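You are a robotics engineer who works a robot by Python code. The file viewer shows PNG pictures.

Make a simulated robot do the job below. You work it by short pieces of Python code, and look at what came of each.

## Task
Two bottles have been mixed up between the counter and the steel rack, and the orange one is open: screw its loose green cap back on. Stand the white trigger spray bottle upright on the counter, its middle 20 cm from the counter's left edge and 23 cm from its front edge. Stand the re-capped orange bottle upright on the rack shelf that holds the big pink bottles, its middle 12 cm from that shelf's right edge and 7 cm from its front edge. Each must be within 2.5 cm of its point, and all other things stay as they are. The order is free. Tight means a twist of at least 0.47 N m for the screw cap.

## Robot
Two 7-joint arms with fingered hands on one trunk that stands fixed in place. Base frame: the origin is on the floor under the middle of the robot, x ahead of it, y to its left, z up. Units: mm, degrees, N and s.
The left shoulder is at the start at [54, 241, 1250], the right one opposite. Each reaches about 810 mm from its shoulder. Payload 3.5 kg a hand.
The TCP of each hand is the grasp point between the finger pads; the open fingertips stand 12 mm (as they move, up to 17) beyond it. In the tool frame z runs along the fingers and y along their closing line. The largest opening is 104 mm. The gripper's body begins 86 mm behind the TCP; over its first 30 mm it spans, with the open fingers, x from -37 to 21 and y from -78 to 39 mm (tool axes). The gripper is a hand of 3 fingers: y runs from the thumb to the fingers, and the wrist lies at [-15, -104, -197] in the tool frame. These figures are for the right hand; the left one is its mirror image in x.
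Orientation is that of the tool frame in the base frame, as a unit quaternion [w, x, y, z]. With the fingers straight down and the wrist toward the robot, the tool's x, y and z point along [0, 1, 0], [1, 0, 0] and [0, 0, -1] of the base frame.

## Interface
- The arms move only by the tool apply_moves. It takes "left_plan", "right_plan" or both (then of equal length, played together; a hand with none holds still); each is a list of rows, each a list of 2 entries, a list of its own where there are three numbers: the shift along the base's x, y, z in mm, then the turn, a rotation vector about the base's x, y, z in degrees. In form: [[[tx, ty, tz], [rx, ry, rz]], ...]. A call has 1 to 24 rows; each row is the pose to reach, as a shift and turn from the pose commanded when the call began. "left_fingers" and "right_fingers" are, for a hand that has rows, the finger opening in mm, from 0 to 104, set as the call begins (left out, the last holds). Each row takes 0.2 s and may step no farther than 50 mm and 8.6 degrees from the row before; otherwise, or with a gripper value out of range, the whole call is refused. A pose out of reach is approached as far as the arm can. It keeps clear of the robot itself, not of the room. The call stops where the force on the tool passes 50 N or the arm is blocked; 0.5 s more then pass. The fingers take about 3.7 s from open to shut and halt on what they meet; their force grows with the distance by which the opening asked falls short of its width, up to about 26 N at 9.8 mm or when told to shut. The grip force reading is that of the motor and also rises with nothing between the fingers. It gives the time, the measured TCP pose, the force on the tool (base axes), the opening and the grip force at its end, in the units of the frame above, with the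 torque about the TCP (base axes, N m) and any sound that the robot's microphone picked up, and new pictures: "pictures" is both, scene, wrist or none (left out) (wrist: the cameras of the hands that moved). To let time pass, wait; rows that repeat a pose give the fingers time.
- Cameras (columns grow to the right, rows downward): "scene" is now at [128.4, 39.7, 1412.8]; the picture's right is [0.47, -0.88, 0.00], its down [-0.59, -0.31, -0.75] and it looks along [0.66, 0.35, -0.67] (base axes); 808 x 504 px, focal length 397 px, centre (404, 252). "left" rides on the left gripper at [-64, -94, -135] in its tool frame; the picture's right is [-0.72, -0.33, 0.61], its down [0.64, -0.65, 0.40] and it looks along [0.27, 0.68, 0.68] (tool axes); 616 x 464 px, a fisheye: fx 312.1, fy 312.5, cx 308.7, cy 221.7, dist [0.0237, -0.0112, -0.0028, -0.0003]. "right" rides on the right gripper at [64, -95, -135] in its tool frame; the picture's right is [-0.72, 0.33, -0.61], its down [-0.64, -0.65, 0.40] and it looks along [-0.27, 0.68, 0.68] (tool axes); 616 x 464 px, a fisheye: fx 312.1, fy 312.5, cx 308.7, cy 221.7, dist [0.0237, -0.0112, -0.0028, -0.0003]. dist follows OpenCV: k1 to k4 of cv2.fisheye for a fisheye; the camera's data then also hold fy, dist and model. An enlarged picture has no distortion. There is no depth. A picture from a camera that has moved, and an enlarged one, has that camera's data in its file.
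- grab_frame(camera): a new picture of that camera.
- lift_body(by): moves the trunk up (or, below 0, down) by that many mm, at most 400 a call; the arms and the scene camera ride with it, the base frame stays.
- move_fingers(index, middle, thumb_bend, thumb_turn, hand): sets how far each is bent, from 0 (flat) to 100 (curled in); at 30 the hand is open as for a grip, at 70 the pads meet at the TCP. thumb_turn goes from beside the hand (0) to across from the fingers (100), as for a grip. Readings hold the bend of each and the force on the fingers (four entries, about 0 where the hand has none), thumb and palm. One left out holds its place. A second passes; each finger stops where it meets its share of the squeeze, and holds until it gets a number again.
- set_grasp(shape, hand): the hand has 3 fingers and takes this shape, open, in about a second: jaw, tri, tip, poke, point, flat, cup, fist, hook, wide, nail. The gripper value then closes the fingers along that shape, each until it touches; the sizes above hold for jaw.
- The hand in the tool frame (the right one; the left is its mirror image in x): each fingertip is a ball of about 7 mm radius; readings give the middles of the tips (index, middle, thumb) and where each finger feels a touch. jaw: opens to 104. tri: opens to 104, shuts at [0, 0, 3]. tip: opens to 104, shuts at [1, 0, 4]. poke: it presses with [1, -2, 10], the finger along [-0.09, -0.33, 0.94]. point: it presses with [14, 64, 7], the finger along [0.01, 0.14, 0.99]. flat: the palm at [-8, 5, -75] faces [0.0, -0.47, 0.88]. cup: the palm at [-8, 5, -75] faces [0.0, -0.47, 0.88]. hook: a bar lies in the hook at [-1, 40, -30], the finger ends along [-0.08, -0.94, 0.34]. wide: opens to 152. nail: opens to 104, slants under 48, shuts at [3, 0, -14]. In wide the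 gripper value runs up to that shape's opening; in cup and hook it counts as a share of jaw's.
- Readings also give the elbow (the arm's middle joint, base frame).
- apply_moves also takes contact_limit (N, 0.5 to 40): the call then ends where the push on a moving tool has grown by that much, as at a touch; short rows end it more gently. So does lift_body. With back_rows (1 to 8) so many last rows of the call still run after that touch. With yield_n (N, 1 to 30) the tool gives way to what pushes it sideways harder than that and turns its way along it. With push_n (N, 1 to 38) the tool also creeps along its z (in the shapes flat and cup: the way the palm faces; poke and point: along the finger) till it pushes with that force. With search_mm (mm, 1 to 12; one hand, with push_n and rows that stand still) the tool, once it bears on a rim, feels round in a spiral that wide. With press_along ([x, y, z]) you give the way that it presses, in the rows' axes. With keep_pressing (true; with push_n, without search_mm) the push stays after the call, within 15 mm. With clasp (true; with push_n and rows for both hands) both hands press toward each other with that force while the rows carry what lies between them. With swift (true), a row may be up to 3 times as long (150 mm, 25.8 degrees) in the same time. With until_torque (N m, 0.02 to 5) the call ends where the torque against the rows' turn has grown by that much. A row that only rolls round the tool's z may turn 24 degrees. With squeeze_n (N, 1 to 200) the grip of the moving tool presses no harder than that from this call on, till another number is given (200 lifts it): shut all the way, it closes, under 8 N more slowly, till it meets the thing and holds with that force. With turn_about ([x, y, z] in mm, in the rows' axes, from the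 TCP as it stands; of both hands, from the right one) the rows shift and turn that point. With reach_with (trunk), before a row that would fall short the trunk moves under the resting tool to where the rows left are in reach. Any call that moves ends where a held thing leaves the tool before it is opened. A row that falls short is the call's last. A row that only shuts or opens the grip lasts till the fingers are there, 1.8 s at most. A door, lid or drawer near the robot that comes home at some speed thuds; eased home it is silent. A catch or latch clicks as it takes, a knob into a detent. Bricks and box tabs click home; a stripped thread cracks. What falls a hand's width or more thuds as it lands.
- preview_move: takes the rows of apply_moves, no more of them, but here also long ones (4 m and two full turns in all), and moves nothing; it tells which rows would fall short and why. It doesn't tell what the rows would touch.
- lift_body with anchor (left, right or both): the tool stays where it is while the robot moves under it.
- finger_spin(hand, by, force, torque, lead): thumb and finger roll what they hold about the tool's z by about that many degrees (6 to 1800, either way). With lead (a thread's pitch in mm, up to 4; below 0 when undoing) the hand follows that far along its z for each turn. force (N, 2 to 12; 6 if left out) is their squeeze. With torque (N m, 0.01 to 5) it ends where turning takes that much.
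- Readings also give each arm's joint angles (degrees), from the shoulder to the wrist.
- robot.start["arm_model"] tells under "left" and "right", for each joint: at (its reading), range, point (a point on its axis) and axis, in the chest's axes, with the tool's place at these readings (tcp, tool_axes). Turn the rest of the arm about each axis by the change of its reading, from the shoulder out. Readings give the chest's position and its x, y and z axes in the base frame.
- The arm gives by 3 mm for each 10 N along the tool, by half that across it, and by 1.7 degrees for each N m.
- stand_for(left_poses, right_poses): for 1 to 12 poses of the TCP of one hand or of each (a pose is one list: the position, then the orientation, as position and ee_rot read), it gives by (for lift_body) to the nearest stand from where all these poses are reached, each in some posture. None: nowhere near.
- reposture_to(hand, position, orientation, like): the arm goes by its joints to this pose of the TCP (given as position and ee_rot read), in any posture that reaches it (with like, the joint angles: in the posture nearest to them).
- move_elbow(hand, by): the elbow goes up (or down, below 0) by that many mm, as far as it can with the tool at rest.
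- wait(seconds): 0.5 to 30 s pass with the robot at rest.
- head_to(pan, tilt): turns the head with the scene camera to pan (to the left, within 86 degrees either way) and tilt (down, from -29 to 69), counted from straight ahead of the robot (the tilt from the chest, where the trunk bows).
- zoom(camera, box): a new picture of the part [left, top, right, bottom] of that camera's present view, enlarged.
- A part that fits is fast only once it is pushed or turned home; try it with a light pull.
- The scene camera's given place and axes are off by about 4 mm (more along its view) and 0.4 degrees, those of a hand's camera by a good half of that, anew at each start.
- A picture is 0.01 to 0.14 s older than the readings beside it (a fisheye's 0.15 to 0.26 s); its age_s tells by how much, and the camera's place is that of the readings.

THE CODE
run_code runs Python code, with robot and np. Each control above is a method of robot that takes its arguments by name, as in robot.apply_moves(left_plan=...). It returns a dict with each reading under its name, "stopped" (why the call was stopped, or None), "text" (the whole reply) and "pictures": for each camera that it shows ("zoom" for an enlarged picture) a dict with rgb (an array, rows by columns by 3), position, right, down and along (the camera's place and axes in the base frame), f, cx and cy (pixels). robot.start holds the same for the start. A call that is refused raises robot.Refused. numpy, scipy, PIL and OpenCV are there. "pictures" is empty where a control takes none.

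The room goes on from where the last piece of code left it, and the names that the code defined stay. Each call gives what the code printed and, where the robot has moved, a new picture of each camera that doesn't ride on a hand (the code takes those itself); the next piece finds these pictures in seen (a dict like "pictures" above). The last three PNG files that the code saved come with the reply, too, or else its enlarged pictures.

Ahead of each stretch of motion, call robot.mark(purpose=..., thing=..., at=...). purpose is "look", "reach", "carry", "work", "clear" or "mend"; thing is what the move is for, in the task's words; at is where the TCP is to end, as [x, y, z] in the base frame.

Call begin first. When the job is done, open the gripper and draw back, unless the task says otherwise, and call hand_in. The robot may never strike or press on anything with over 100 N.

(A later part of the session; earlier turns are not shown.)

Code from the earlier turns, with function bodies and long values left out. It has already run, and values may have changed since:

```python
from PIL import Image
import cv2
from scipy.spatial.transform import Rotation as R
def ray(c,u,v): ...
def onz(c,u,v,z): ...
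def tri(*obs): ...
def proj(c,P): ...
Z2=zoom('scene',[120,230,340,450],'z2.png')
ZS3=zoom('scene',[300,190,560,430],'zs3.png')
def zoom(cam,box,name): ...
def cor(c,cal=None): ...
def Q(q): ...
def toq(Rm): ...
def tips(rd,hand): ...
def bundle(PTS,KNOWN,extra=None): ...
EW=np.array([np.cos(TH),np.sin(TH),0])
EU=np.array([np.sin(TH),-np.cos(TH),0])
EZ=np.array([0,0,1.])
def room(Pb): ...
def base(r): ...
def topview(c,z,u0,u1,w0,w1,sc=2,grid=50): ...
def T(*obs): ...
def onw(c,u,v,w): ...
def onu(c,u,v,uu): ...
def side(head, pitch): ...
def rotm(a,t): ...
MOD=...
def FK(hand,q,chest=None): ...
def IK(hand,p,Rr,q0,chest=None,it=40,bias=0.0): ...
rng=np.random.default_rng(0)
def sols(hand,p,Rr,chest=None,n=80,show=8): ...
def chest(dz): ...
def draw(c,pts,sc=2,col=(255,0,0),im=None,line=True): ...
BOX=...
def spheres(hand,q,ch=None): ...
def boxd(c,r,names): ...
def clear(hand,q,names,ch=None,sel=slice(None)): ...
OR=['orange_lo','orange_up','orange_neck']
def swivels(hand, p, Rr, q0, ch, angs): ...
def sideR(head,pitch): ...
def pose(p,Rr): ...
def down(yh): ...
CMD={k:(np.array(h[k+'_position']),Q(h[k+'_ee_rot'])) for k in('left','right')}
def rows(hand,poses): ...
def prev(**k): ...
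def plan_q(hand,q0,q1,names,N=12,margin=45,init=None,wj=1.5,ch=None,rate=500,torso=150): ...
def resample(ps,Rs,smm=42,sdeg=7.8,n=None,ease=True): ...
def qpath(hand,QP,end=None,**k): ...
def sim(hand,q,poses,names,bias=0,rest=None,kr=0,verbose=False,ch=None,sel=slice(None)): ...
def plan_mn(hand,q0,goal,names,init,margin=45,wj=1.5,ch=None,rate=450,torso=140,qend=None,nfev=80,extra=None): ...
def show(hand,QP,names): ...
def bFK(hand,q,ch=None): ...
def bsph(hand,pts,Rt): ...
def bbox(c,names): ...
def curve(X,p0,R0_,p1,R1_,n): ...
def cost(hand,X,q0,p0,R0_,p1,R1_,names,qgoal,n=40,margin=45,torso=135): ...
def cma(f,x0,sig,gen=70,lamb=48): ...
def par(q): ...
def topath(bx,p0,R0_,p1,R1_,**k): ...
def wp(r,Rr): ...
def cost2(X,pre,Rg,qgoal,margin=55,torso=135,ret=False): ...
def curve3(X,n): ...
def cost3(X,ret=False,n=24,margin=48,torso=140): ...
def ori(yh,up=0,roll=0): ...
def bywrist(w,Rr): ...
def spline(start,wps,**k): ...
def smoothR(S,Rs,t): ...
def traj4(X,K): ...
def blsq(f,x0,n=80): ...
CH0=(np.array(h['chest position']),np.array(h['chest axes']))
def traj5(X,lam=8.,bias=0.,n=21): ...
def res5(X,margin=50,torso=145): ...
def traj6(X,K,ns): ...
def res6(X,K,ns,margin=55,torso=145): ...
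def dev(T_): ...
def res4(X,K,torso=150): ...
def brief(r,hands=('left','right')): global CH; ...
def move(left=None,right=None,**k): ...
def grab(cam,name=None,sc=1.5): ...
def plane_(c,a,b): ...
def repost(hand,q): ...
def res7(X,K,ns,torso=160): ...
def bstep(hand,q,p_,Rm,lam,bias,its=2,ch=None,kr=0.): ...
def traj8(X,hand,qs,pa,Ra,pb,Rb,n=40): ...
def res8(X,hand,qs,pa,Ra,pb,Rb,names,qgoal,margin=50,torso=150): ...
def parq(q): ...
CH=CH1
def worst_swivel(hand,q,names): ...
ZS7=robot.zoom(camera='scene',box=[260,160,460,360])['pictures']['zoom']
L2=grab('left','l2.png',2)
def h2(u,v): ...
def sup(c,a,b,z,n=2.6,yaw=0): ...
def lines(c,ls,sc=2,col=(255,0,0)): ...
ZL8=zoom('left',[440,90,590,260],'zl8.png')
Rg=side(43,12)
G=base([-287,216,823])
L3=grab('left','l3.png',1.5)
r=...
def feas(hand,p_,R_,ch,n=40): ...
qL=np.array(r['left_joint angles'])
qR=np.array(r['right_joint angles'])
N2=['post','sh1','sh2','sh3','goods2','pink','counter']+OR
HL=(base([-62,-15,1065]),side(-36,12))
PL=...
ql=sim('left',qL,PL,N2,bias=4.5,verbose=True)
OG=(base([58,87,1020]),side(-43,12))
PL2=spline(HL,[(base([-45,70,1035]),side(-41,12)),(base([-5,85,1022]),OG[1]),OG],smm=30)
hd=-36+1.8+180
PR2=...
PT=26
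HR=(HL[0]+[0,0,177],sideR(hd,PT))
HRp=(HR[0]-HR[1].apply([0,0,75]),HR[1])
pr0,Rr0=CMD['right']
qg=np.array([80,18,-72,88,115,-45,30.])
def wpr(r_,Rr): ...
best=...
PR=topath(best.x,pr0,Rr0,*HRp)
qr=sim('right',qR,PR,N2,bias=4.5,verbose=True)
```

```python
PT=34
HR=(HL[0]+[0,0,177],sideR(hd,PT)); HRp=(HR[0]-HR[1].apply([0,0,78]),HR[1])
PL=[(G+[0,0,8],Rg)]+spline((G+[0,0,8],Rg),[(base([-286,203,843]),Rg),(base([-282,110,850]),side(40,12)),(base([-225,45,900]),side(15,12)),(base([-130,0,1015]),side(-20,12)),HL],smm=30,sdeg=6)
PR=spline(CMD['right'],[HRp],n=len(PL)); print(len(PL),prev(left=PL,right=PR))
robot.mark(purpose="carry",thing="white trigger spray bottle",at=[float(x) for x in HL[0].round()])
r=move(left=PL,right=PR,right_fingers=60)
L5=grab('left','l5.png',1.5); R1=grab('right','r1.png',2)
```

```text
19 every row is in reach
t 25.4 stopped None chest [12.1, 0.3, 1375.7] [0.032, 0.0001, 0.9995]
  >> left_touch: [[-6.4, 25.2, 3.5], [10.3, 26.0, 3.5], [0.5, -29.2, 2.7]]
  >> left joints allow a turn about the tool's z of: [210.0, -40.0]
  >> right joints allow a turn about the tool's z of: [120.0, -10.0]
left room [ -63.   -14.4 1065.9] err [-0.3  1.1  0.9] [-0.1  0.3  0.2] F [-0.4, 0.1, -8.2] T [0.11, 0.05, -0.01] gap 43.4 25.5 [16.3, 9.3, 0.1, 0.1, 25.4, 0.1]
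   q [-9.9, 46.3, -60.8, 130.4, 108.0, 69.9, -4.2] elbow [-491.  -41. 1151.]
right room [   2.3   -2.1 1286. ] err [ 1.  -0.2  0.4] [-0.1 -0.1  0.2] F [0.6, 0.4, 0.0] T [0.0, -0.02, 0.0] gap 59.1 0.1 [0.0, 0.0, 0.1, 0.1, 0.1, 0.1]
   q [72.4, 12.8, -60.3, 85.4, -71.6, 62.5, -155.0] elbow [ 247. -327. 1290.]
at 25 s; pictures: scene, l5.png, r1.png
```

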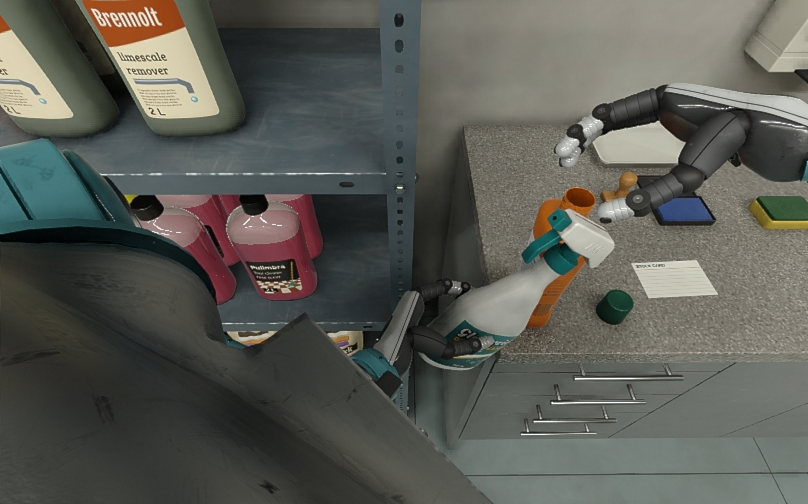

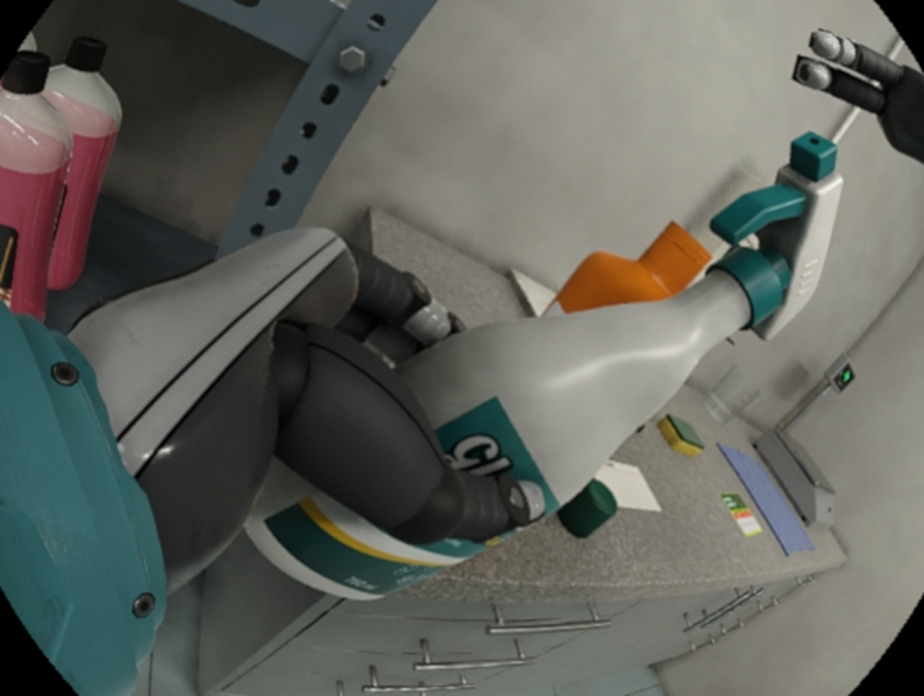

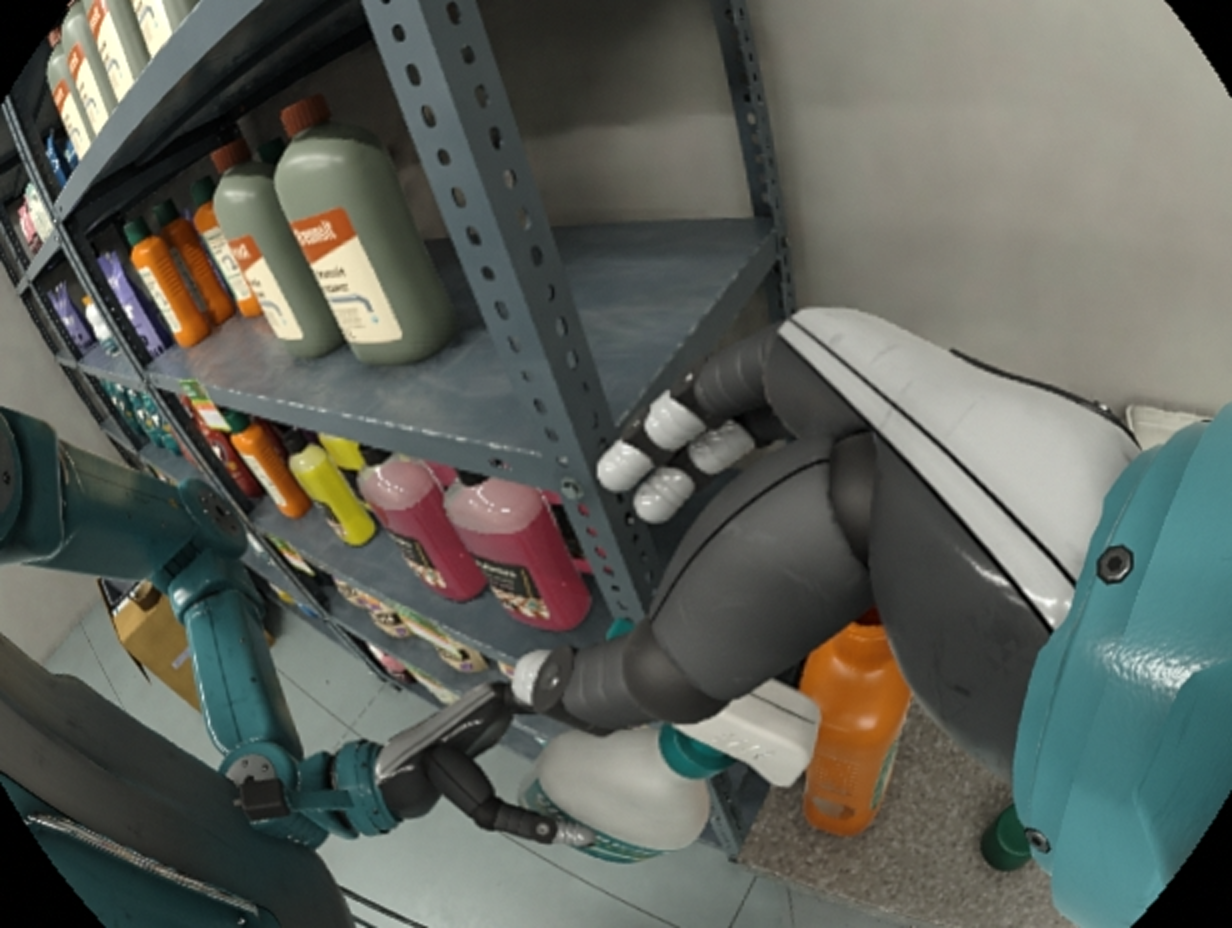

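```python
ZS8=zoom('scene',[400,190,640,380],'zs8.png')
ZR4=zoom('right',[240,290,430,450],'zr4.png')
ZL9=zoom('left',[440,70,590,250],'zl9.png')
L5b=grab('left'); print(np.abs(L5b['rgb'].astype(float)-L5['rgb']).mean())
```

```text
zs8.png (504, 808, 3) 1053.9
zr4.png (616, 616, 3) 795.2
zl9.png (616, 616, 3) 635.7
12.178788345275414
at 25 s; pictures: zs8.png, zr4.png, zl9.png
```

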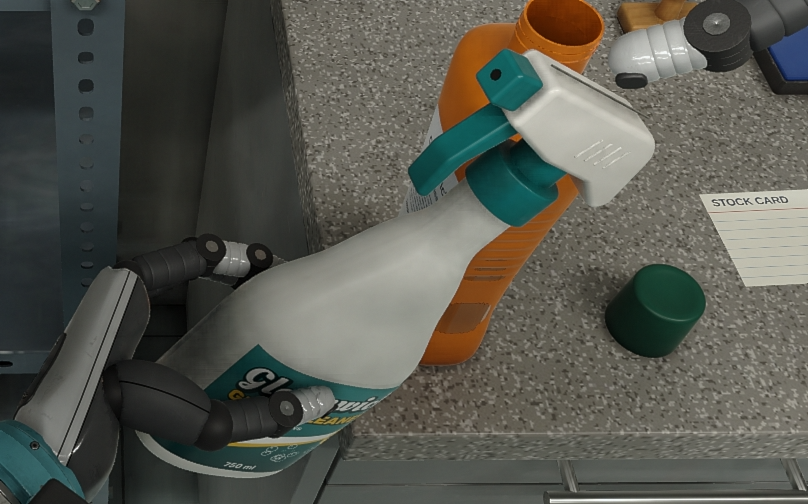

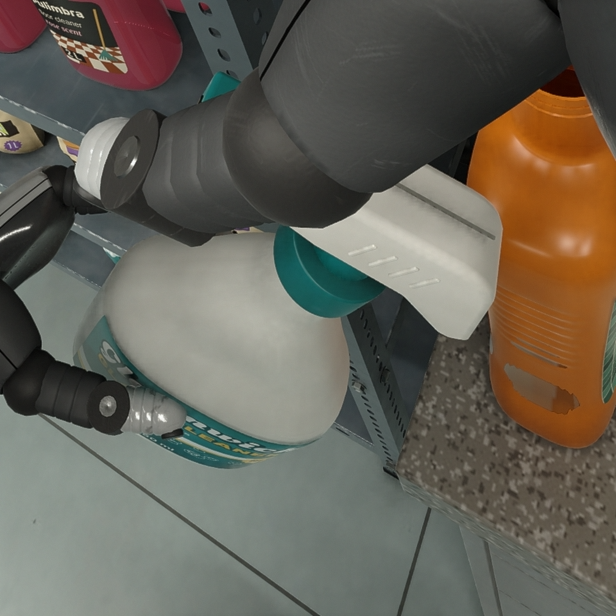

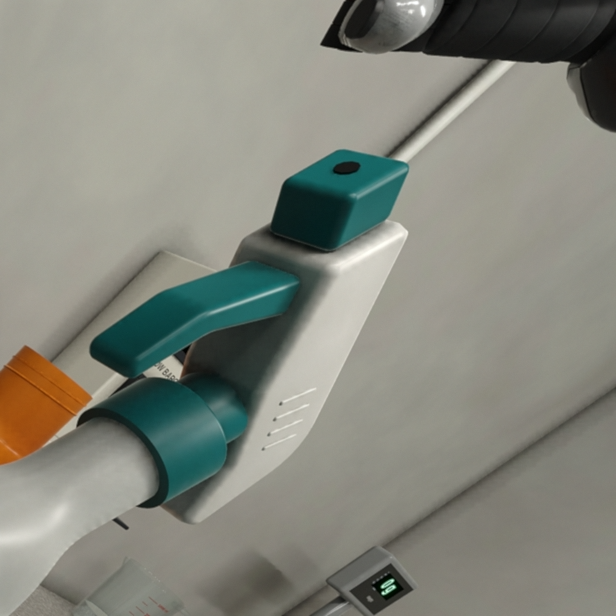

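```python
def h15(u,v): return (u+.5)/1.5-.5,(v+.5)/1.5-.5
noz=T((ZS8,496,74.5),(ZL9,346,168)); ribs=T((ZS8,602,154),(ZL9,289,419),(ZR4,393,266)); lab=T((ZS8,259,344),(L5,*h15(496,397)),(ZR4,104,316)); tail=T((ZS8,596,206),(ZL9,195,523),(ZR4,452,337))
print(noz,ribs,lab,tail,sep='\n')
noz0=T((ZL8,295,217),(ZS7,316,196.5),(ZS3,343.5,155.5)); lab0=T((L2,*h2(768,643)),(L3,*h15(438,419)),(ZS3,366,290),(ZS7,368,314)); ribs0=onu(ZL8,342,362,-275.5); tail0=T((ZL8,278,443),(L3,*h15(803,203)),(Z2,343,118))
print(noz0,ribs0,lab0,tail0,sep='\n')
# rigid fit: body frame = room frame on the shelf
from scipy.optimize import least_squares
OBS={'noz':([(ZL8,295,217),(ZS7,316,196.5),(ZS3,343.5,155.5)],[(ZS8,496,74.5),(ZL9,346,168)]),
 'lab':([(L2,*h2(768,643)),(L3,*h15(438,419)),(ZS3,366,290),(ZS7,368,314)],[(ZS8,259,344),(L5,*h15(496,397)),(ZR4,104,316)]),
 'ribs':([(ZL8,342,362),(L3,*h15(830,112)),(Z2,331,108)],[(ZS8,602,154),(ZL9,289,419),(ZR4,393,266)]),
 'tail':([(ZL8,278,443),(L3,*h15(803,203))],[(ZS8,596,206),(ZL9,195,523),(ZR4,452,337)])}
B0=base([-287,215,745])
def rs(X):
    Rb=R.from_rotvec(X[3:6]); out=[]
    for Pk,(a,b) in zip(X[6:].reshape(-1,3),OBS.values()):
        for c,u,v in a: o,d=ray(cor(c),u,v); out+=list(np.cross(B0+Pk-o,d))
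        for c,u,v in b: o,d=ray(cor(c),u,v); out+=list(np.cross(X[:3]+Rb.apply(Pk)-o,d))
    return np.array(out)
so=least_squares(rs,np.concatenate([HL[0]-[0,0,78],[0,0,-1.38]]+[base(x)-B0 for x in(noz0[0],lab0[0],ribs0,[-275,249,971])])); X=so.x; Rb=R.from_rotvec(X[3:6]); Bp=X[:3]
print('rms',np.sqrt((so.fun**2).mean()),'body pts',room(X[6:].reshape(-1,3)+B0).round(1))
up=Rb.apply(EZ); print('base',room(Bp),'tilt',np.degrees(np.arccos(up[2])),'toward',np.degrees(np.arctan2(up[1],up[0])),'side normal',Rb.apply(EU))
print('grasp pt',room(Bp+Rb.apply(base([-287,216,999])-B0)),'left tcp in body',room(B0+Rb.inv().apply(np.array(r['left_position'])-Bp)))
tf=lambda L_: Bp+Rb.apply(L_-B0)
cc=(-287,217); ls=[tf(sup(cc,26,44,753)),tf(sup(cc,29,47,835)),tf(sup(cc,16,16,952,2)),tf(sup(cc,16,16,968,2)),tf(base([[-275.5,217,975],[-275.5,217,1014],[-298.5,217,1014]])),tf(base([[-275.5,200,999],[-275.5,235,999]]))]
Image.fromarray(lines(ZS8,ls)).save('a.png'); Image.fromarray(lines(ZR4,ls)).save('b.png'); Image.fromarray(lines(L5b,ls)).save('c.png')
```

```text
(array([ -12.7,   -0.8, 1236.6]), [1.1, 1.1])
(array([  37.7,   -7.6, 1197.9]), [1.5, 0.8, 1.3])
(array([ -84.6,  -36.1, 1095.9]), [1.2, 1.0, 0.8])
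(array([  49.8,   -6.8, 1162.2]), [1.0, 0.6, 1.3])
(array([-287. ,  166.3, 1002. ]), [0.7, 0.5, 0.3])
[-275.5    229.808  994.885]
(array([-271.5,  176.9,  841.9]), [1.6, 1.5, 0.5, 0.5])
(array([-276.4,  255.9,  968.5]), [3.4, 4.0, 3.0])
rms 0.8773149360840007 body pts [[-287.3  167.9 1001.7]
 [-271.7  177.5  841.6]
 [-276.   233.2  994.6]
 [-277.   261.4  969.8]]
base [-104.076  -29.272  993.268] tilt 31.28321586571555 toward -31.36375302743631 side normal [-0.594 -0.803  0.054]
grasp pt [  24.842    2.372 1209.822] left tcp in body [-291.512  213.957  829.645]
at 25 s; pictures: a.png, b.png, c.png
```

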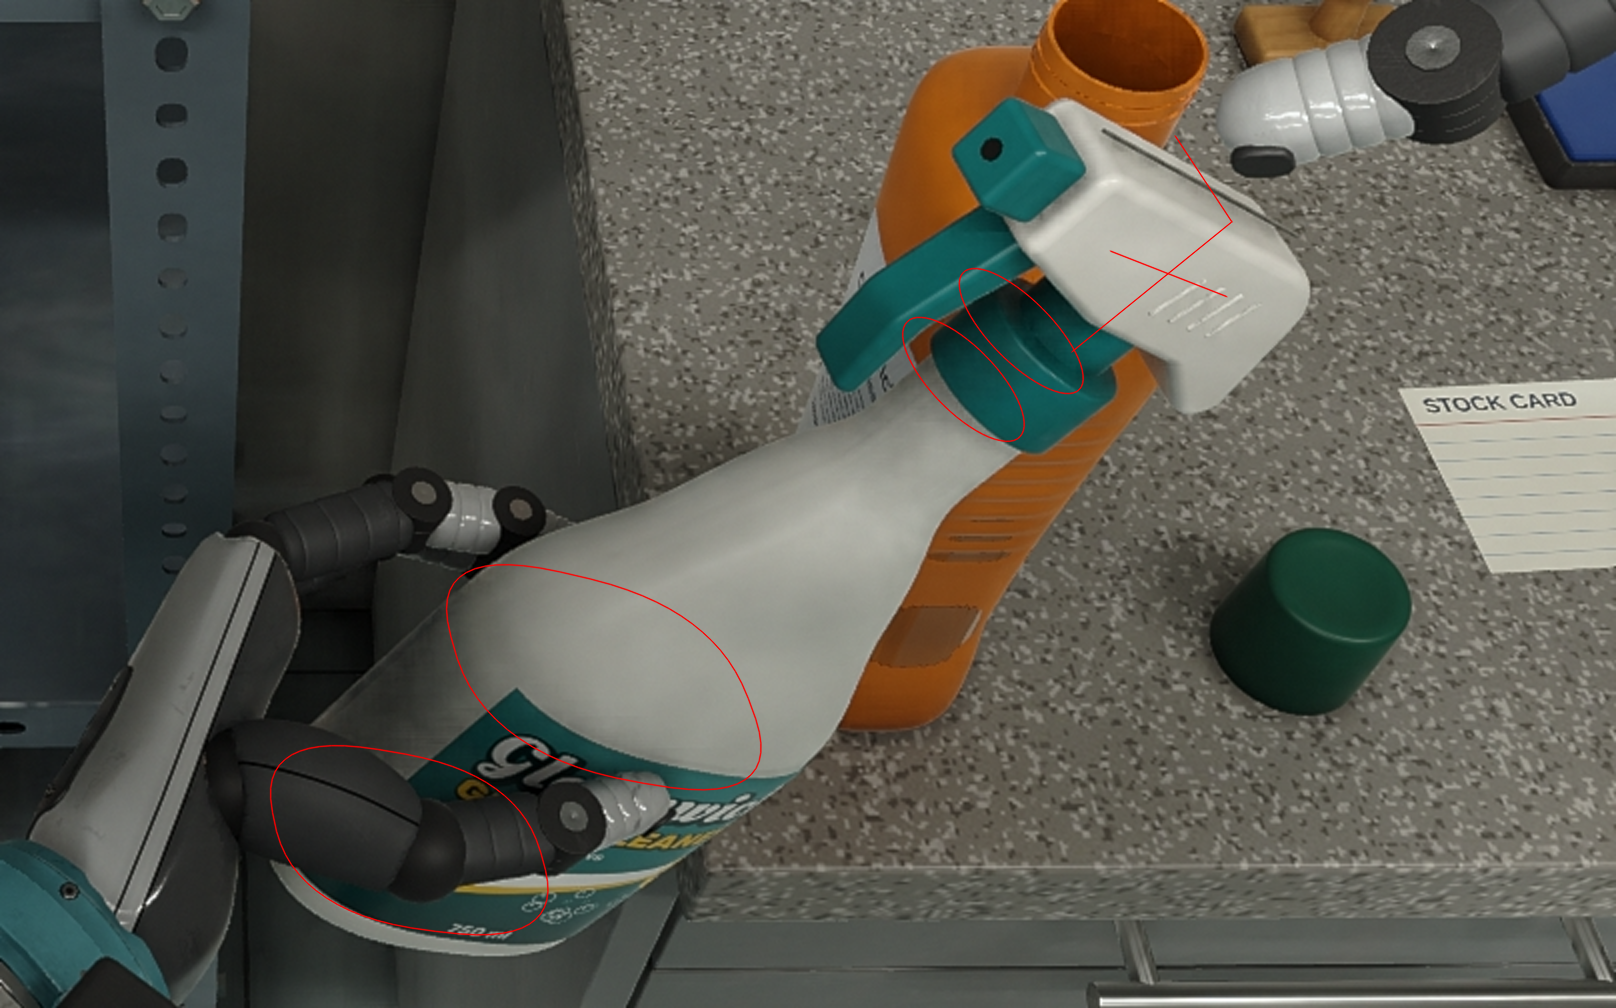

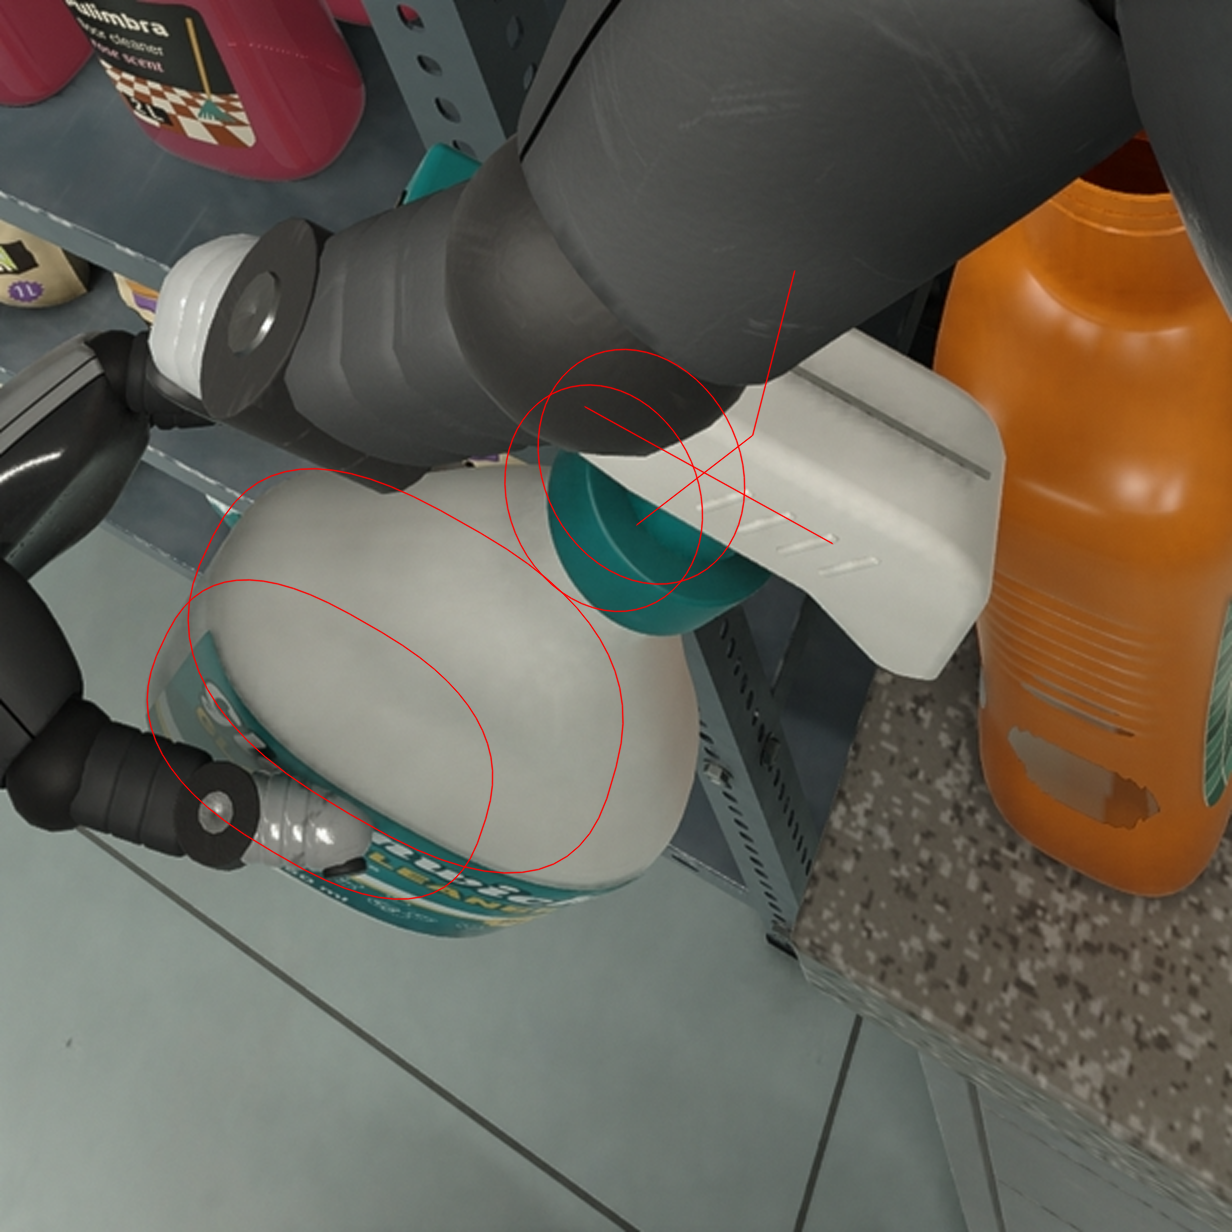

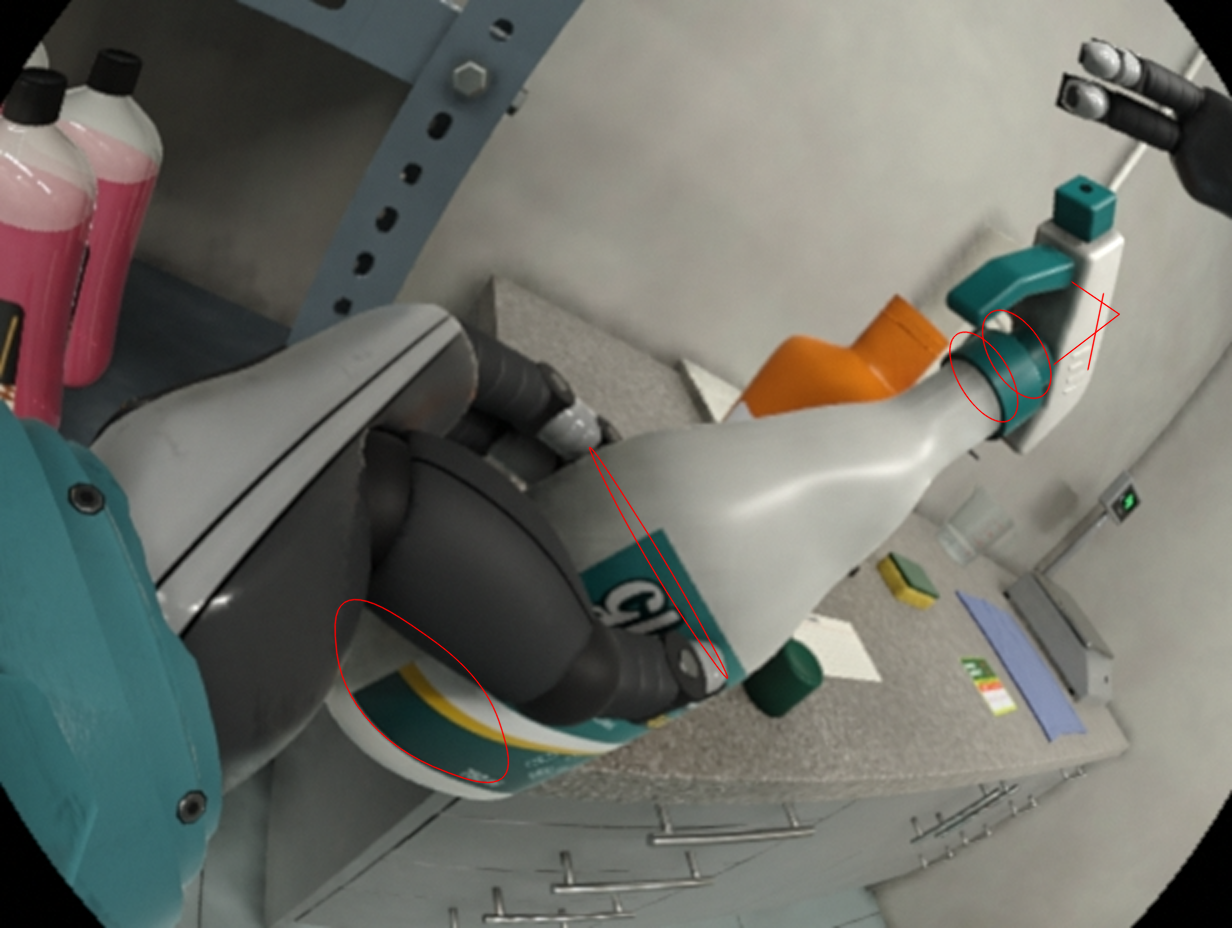

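```python
pLm,RLm=np.array(r['left_position']),Q(r['left_ee_rot'])
REL=(RLm.inv().apply(Bp-pLm),RLm.inv()*Rb)   # bottle in left tool frame
ax_=np.cross(up,EZ); Rup=R.from_rotvec(ax_/np.linalg.norm(ax_)*np.arccos(up[2]))
HL2=(base([-66,-22,1068]),Rup*RLm)
Bp2=HL2[0]+HL2[1].apply(REL[0]); Rb2=HL2[1]*REL[1]
lng=Rb2.apply(EW); hdR=np.degrees(np.arctan2(-lng[1],-lng[0])); Rr=sideR(hdR,38)
gp=Bp2+Rb2.apply(base([-287,224,995.5])-B0)
HR=(gp-Rr.apply([-1.5,0,3.3]),Rr); print(hdR,room(gp),room(HR[0]))
PL=spline(CMD['left'],[HL2],n=8); PR=spline(CMD['right'],[HR],n=10); PL+=[HL2]*2
sim('left',np.array(r['left_joint angles']),PL,N2,bias=4.5); sim('right',np.array(r['right_joint angles']),PR,N2,bias=4.5)
for (pl_,Rl_),(pr_,Rr_) in zip(PL,PR):
    pts_=pl_+Rl_.apply(REL[0])+(Rl_*REL[1]).apply(base([[-287,255,1005],[-287,168,1010]])-B0); print(Rr_.inv().apply(pts_-pr_).round().tolist())
print(prev(left=PL,right=PR))
```

```text
142.6444766379847 [ -55.435  -25.099 1233.855] [ -53.774  -24.87  1237.069]
bias 4.5 kr 0 end [-10.  35. -59. 104.  71.  75.  39.] elbow [-464.  -83. 1117.] worst (90, 'fing2', 'orange_up', 2) err 0
bias 4.5 kr 0 end [  70.   16.  -69.  102.  -86.   51. -140.] elbow [ 252. -343. 1273.] worst (94, 'knuckle', 'orange_neck', 8) err 0
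[[-102.0, -3.0, -1.0], [-22.0, 2.0, 34.0]]
[[-87.0, -3.0, -5.0], [-10.0, 2.0, 36.0]]
[[-73.0, -3.0, -8.0], [1.0, 1.0, 38.0]]
[[-59.0, -3.0, -9.0], [12.0, 0.0, 41.0]]
[[-45.0, -3.0, -11.0], [22.0, -0.0, 45.0]]
[[-32.0, -3.0, -11.0], [31.0, -1.0, 49.0]]
[[-19.0, -3.0, -11.0], [39.0, -2.0, 54.0]]
[[-13.0, -3.0, -15.0], [43.0, -2.0, 52.0]]
[[-13.0, -1.0, -23.0], [44.0, -1.0, 43.0]]
[[-13.0, -0.0, -27.0], [44.0, 0.0, 39.0]]
every row is in reach
at 25 s; pictures: scene
```

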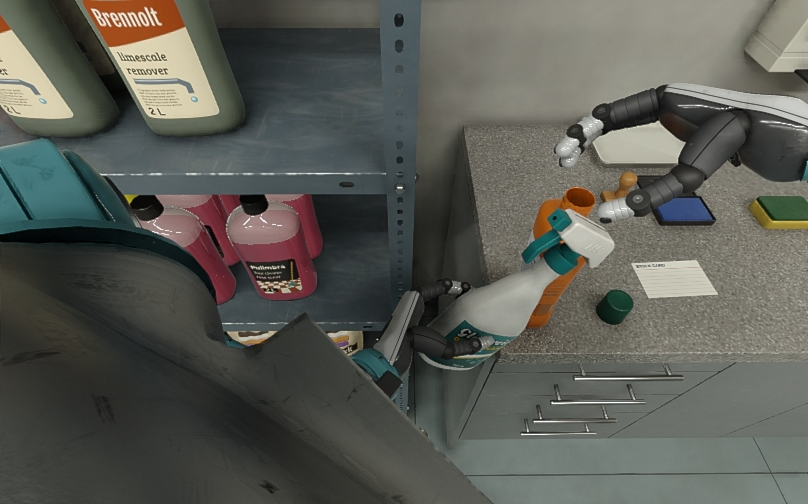

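```python
robot.mark(purpose="mend",thing="white trigger spray bottle",at=[float(x) for x in HR[0].round()])
r=move(left=PL,right=PR)
ZS9=zoom('scene',[400,150,660,350],'zs9.png'); ZL10=zoom('left',[440,70,610,260],'zl10.png'); ZR5=zoom('right',[200,180,400,380],'zr5.png')
pLm,RLm=np.array(r['left_position']),Q(r['left_ee_rot']); Bp=pLm+RLm.apply(REL[0]); Rb=RLm*REL[1]
cc=(-287,224); ls=[tf(sup(cc,26,50,750)),tf(sup(cc,28,54,835)),tf(sup(cc,16,16,952,2)),tf(sup(cc,16,16,968,2)),tf(base([[-276,224,975],[-276,224,1010],[-298,224,1010]])),tf(base([[-276,205,995.5],[-276,245,995.5]]))]
tp=tips(r,'right'); print('tips in body',room(B0+Rb.inv().apply(tp-Bp)).round(1))
ls+=[np.array([tp[0],tp[2],tp[1]])]
Image.fromarray(lines(ZS9,ls)).save('a.png'); Image.fromarray(lines(ZR5,ls)).save('b.png'); Image.fromarray(lines(ZL10,ls)).save('c.png')
```

```text
t 27.8 stopped None chest [12.0, 0.3, 1375.7] [0.032, 0.0002, 0.9995]
  >> left_touch: [[-6.3, 25.7, 3.8], [12.1, 25.5, 4.2], [0.6, -28.8, 3.5]]
  >> left joints allow a turn about the tool's z of: [310.0, -100.0]
  >> right joints allow a turn about the tool's z of: [140.0, -20.0]
left room [ -67.   -22.  1067.3] err [-0.7  0.7 -0.7] [ 0.   0.1 -0.2] F [-0.3, 0.1, -7.9] T [0.06, 0.08, -0.01] gap 42.9 26.1 [16.5, 9.2, 0.1, 0.0, 25.7, 0.0]
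   q [-6.6, 37.2, -64.3, 104.3, 74.3, 78.0, 38.3] elbow [-460.  -69. 1124.]
right room [ -53.7  -23.9 1237.7] err [0.7 0.7 0.6] [-0.2  0.   0.2] F [-1.0, 0.4, 0.5] T [0.0, 0.01, 0.0] gap 59.1 0.1 [0.1, 0.0, 0.0, 0.1, 0.1, 0.0]
   q [68.9, 15.2, -68.3, 100.9, -86.6, 51.9, -140.8] elbow [ 250. -344. 1271.]
zs9.png (504, 808, 3) 1001.2
zl10.png (616, 616, 3) 516.0
zr5.png (616, 616, 3) 850.1
tips in body [[-324.7  219.9 1002.2]
 [-325.1  230.3  988.8]
 [-251.1  224.   997.9]]
at 28 s; pictures: scene, a.png, b.png, c.png
```

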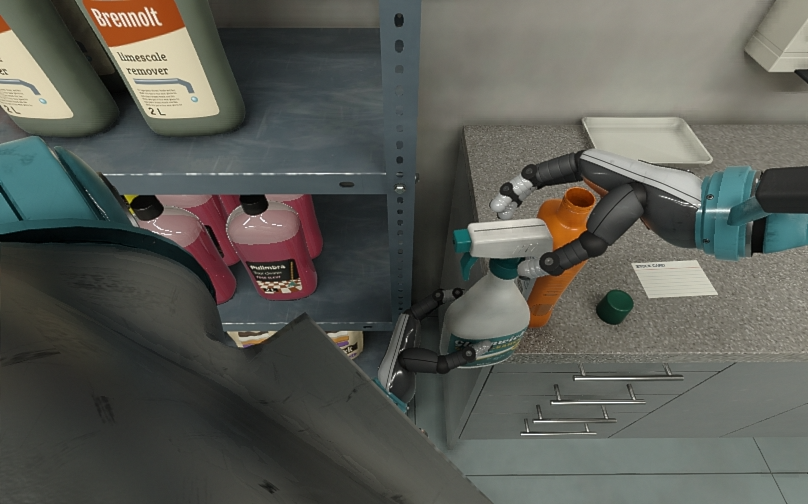

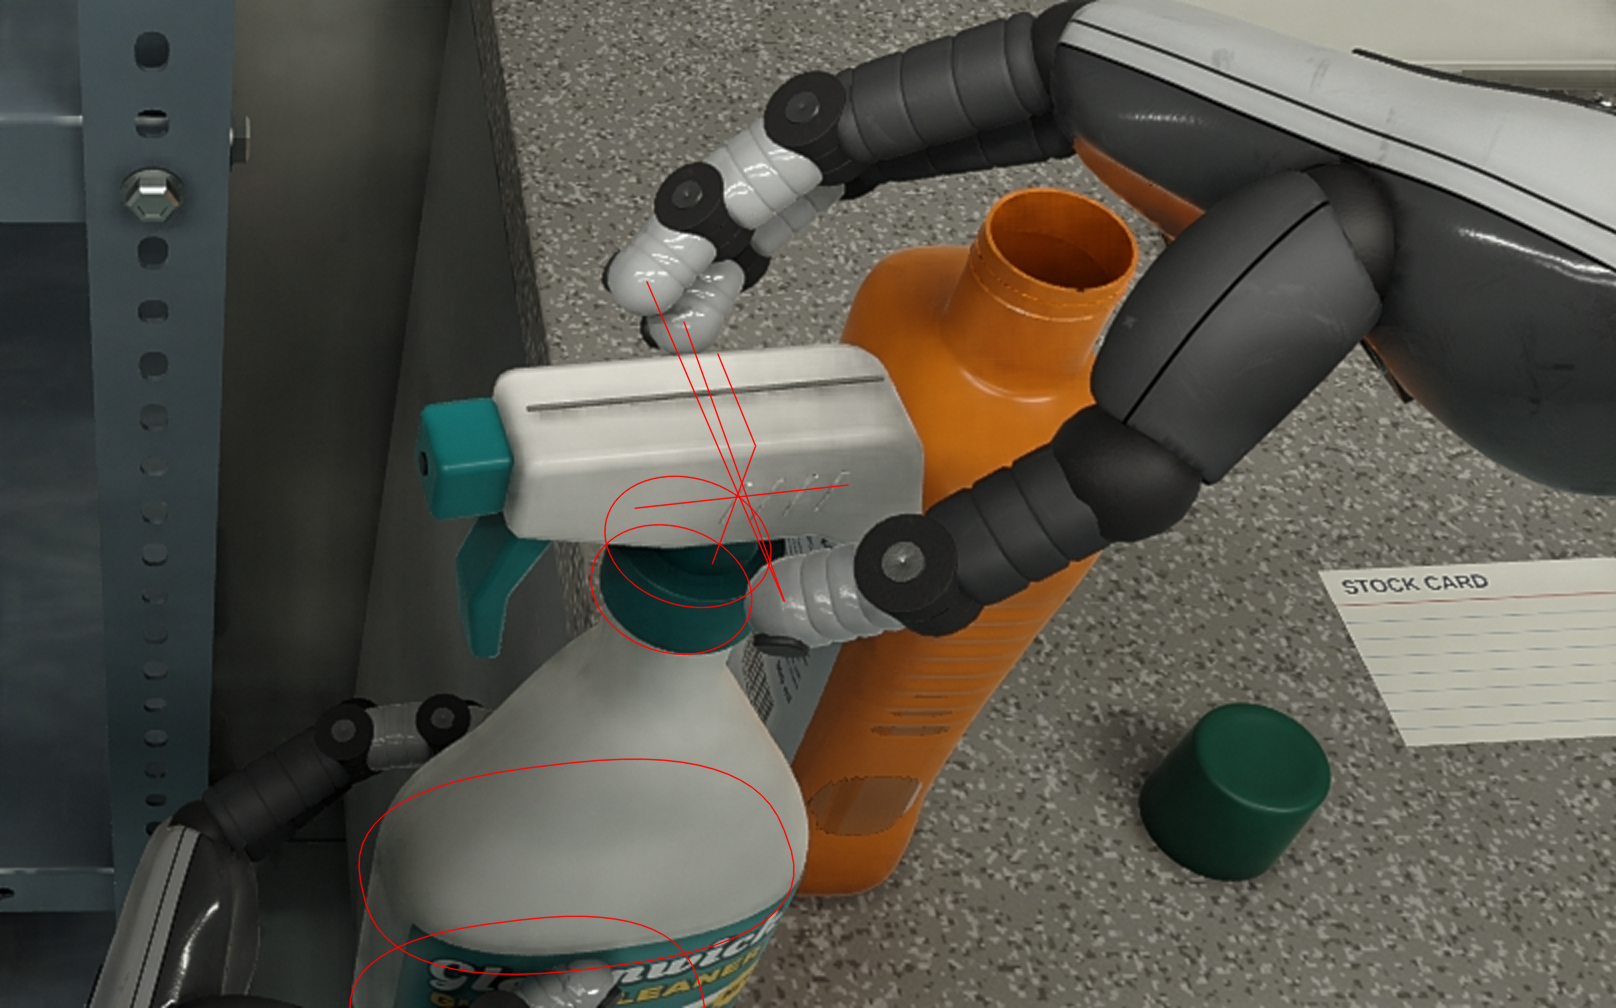

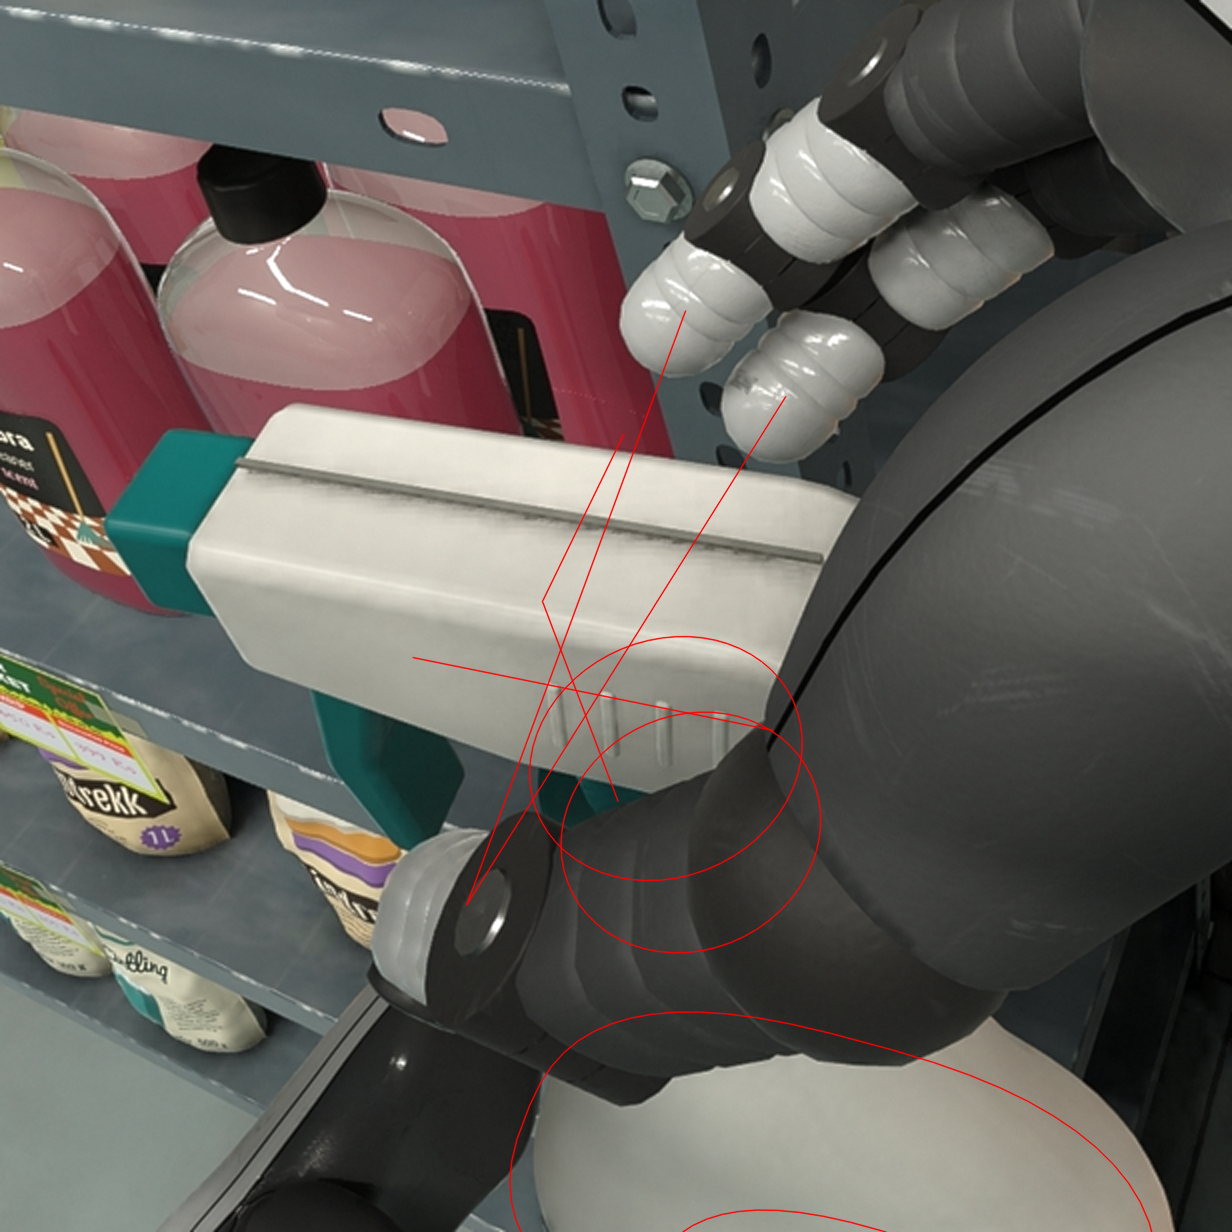

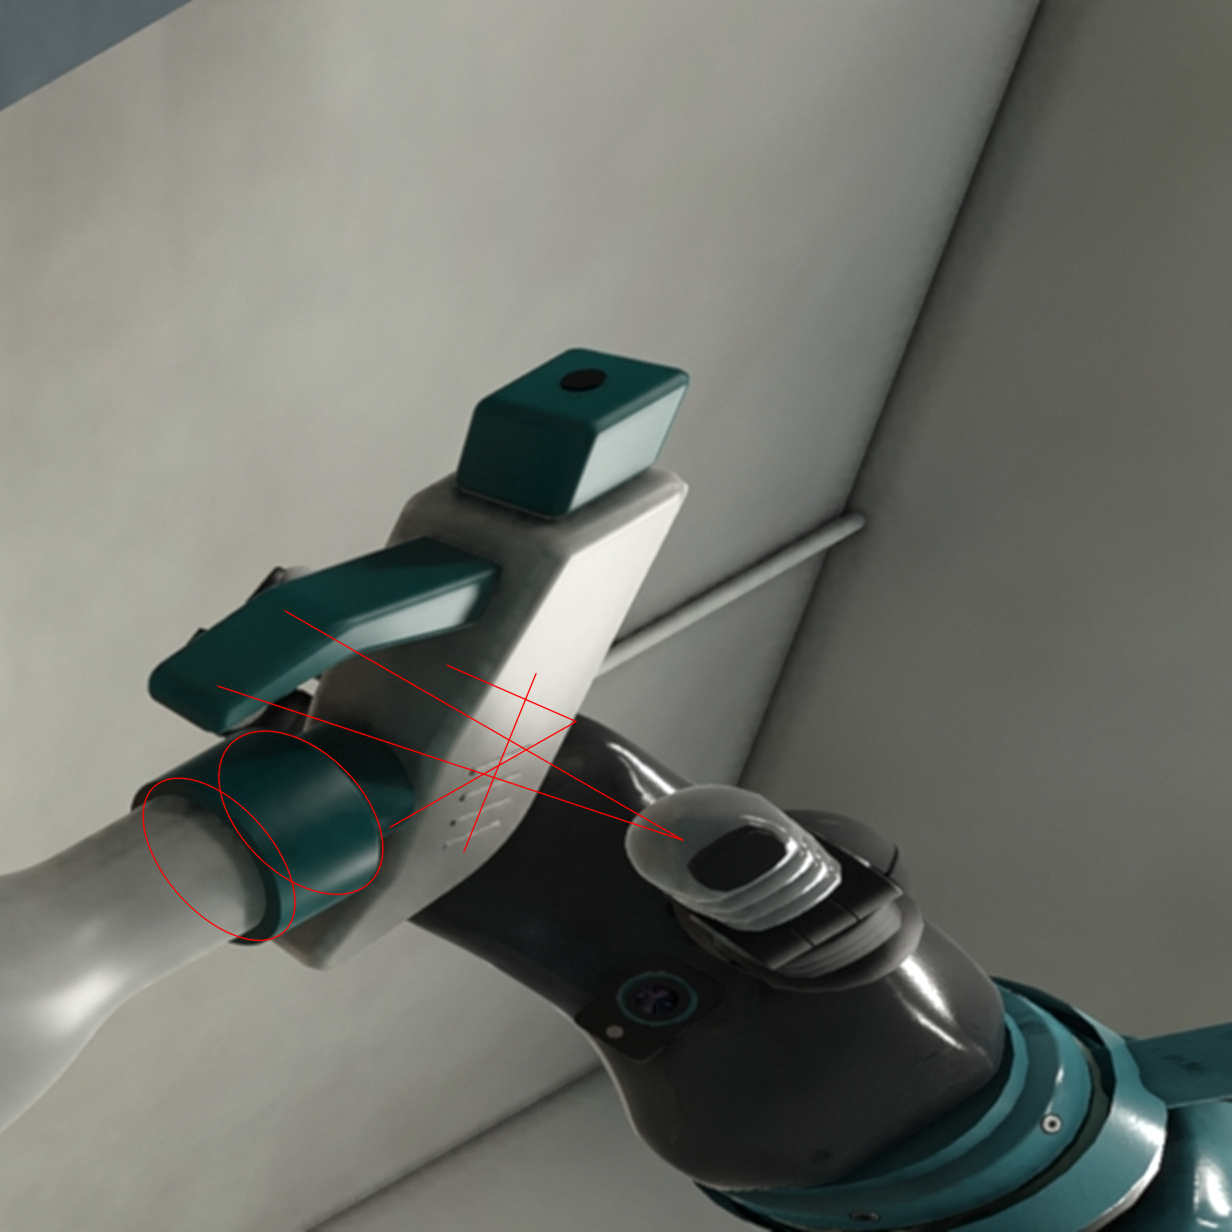

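```python
L6=grab('left')
def match(A,B,x,y,w=14,s=14):
    a=cv2.resize(cv2.cvtColor(A['rgb'],cv2.COLOR_RGB2GRAY),None,fx=4,fy=4,interpolation=cv2.INTER_CUBIC); b=cv2.resize(cv2.cvtColor(B['rgb'],cv2.COLOR_RGB2GRAY),None,fx=4,fy=4,interpolation=cv2.INTER_CUBIC)
    m=cv2.matchTemplate(b[4*(y-w-s):4*(y+w+s),4*(x-w-s):4*(x+w+s)],a[4*(y-w):4*(y+w),4*(x-w):4*(x+w)],cv2.TM_CCOEFF_NORMED); _,v,_,l_=cv2.minMaxLoc(m); return l_[0]/4-s,l_[1]/4-s,round(v,2)
print(match(L5b,L6,328,275),match(L5b,L6,240,385,10),match(L5b,L6,541,102,10))
print(r['left_fingertips'],r['left_bend'])
```

```text
(-4.0, 1.25, 0.98) (-0.75, -1.25, 0.99) (11.5, -11.75, 0.8)
[[-5.8, 29.5, 4.5], [12.2, 30.7, 3.8], [0.5, -34.4, 2.8]] [52.0, 52.0, 57.0, 100.0]
at 28 s; pictures: none, as the robot has not moved
```

```python
robot.mark(purpose="reach",thing="white trigger spray bottle",at=[float(x) for x in HR[0].round()])
HR=(HR[0]+[0,0,-2.5]+Rb.apply(EW)*0.8,HR[1])
r=move(right=[HR,HR],right_fingers=0)
if r['right_finger_force']<20: r=move(right=[HR],right_fingers=0)
brief(r,['left'])
tp=tips(r,'right'); print('tips in body',room(B0+Rb.inv().apply(tp-Bp)).round(1),r['right_fingertips'])
ZR6=zoom('right',[200,180,400,380],'zr6.png'); ZL11=zoom('left',[440,70,610,260],'zl11.png')
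```

```text
t 28.6 stopped None chest [12.0, 0.3, 1375.7] [0.0319, 0.0001, 0.9995]
  >> left_touch: [[-6.4, 26.0, 3.8], [11.6, 25.7, 4.2], [1.4, -29.1, 3.1]]
  >> right joints allow a turn about the tool's z of: [140.0, -20.0]
right room [ -53.9  -24.  1234.2] err [-0.1  1.2 -0.4] [-0.3  0.   0.3] F [-0.1, -0.3, -0.2] T [-0.01, 0.04, -0.02] gap 43.5 0.0 [0.0, 0.0, 0.0, 0.0, 0.0, 0.1]
   q [68.6, 15.2, -68.4, 100.7, -86.6, 51.8, -141.1] elbow [ 251. -339. 1270.]
t 29.3 stopped None chest [12.0, 0.3, 1375.7] [0.0319, 0.0001, 0.9995]
  >> left_mean force: [-0.27, -0.44, -7.94]
  >> left_touch: [[-5.2, 26.1, 3.7], [10.8, 26.0, 4.3], [1.2, -28.9, 3.5]]
  >> right_mean force: [-0.12, 0.31, 0.07]
  >> right_touch: [[5.7, 9.2, 3.9], [-10.0, 9.3, 4.6], [0.1, -14.4, 3.2]]
  >> right joints allow a turn about the tool's z of: [140.0, -20.0]
right room [ -53.7  -23.8 1234.3] err [ 0.2  1.2 -0.3] [-0.2  0.   0.2] F [0.4, 0.5, 0.0] T [0.0, 0.0, 0.0] gap 22.4 0.1 [0.4, 0.6, 0.0, 0.1, 0.5, 0.0]
   q [68.6, 15.2, -68.4, 100.7, -86.6, 51.8, -141.1] elbow [ 251. -339. 1270.]
t 29.3 stopped None chest [12.0, 0.3, 1375.7] [0.0319, 0.0001, 0.9995]
  >> left_mean force: [-0.27, -0.44, -7.94]
  >> left_touch: [[-5.2, 26.1, 3.7], [10.8, 26.0, 4.3], [1.2, -28.9, 3.5]]
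  >> right_mean force: [-0.12, 0.31, 0.07]
  >> right_touch: [[5.7, 9.2, 3.9], [-10.0, 9.3, 4.6], [0.1, -14.4, 3.2]]
  >> right joints allow a turn about the tool's z of: [140.0, -20.0]
left room [ -67.   -22.2 1067.3] err [-0.9  0.6 -0.7] [ 0.2  0.  -0.3] F [-1.0, -0.5, -8.4] T [0.16, -0.01, 0.01] gap 42.9 25.9 [16.0, 9.4, 0.0, 0.0, 26.2, 0.0]
   q [-6.6, 37.2, -64.3, 104.3, 74.3, 77.9, 38.3] elbow [-460.  -69. 1124.]
tips in body [[-304.   219.7  998.6]
 [-303.8  231.1  986. ]
 [-266.2  224.1  995.9]] [[5.8, 16.2, 4.2], [-11.1, 15.9, 3.0], [1.0, -21.6, 2.6]]
zr6.png (616, 616, 3) 850.1
zl11.png (616, 616, 3) 516.0
at 29 s; pictures: scene, zr6.png, zl11.png
```

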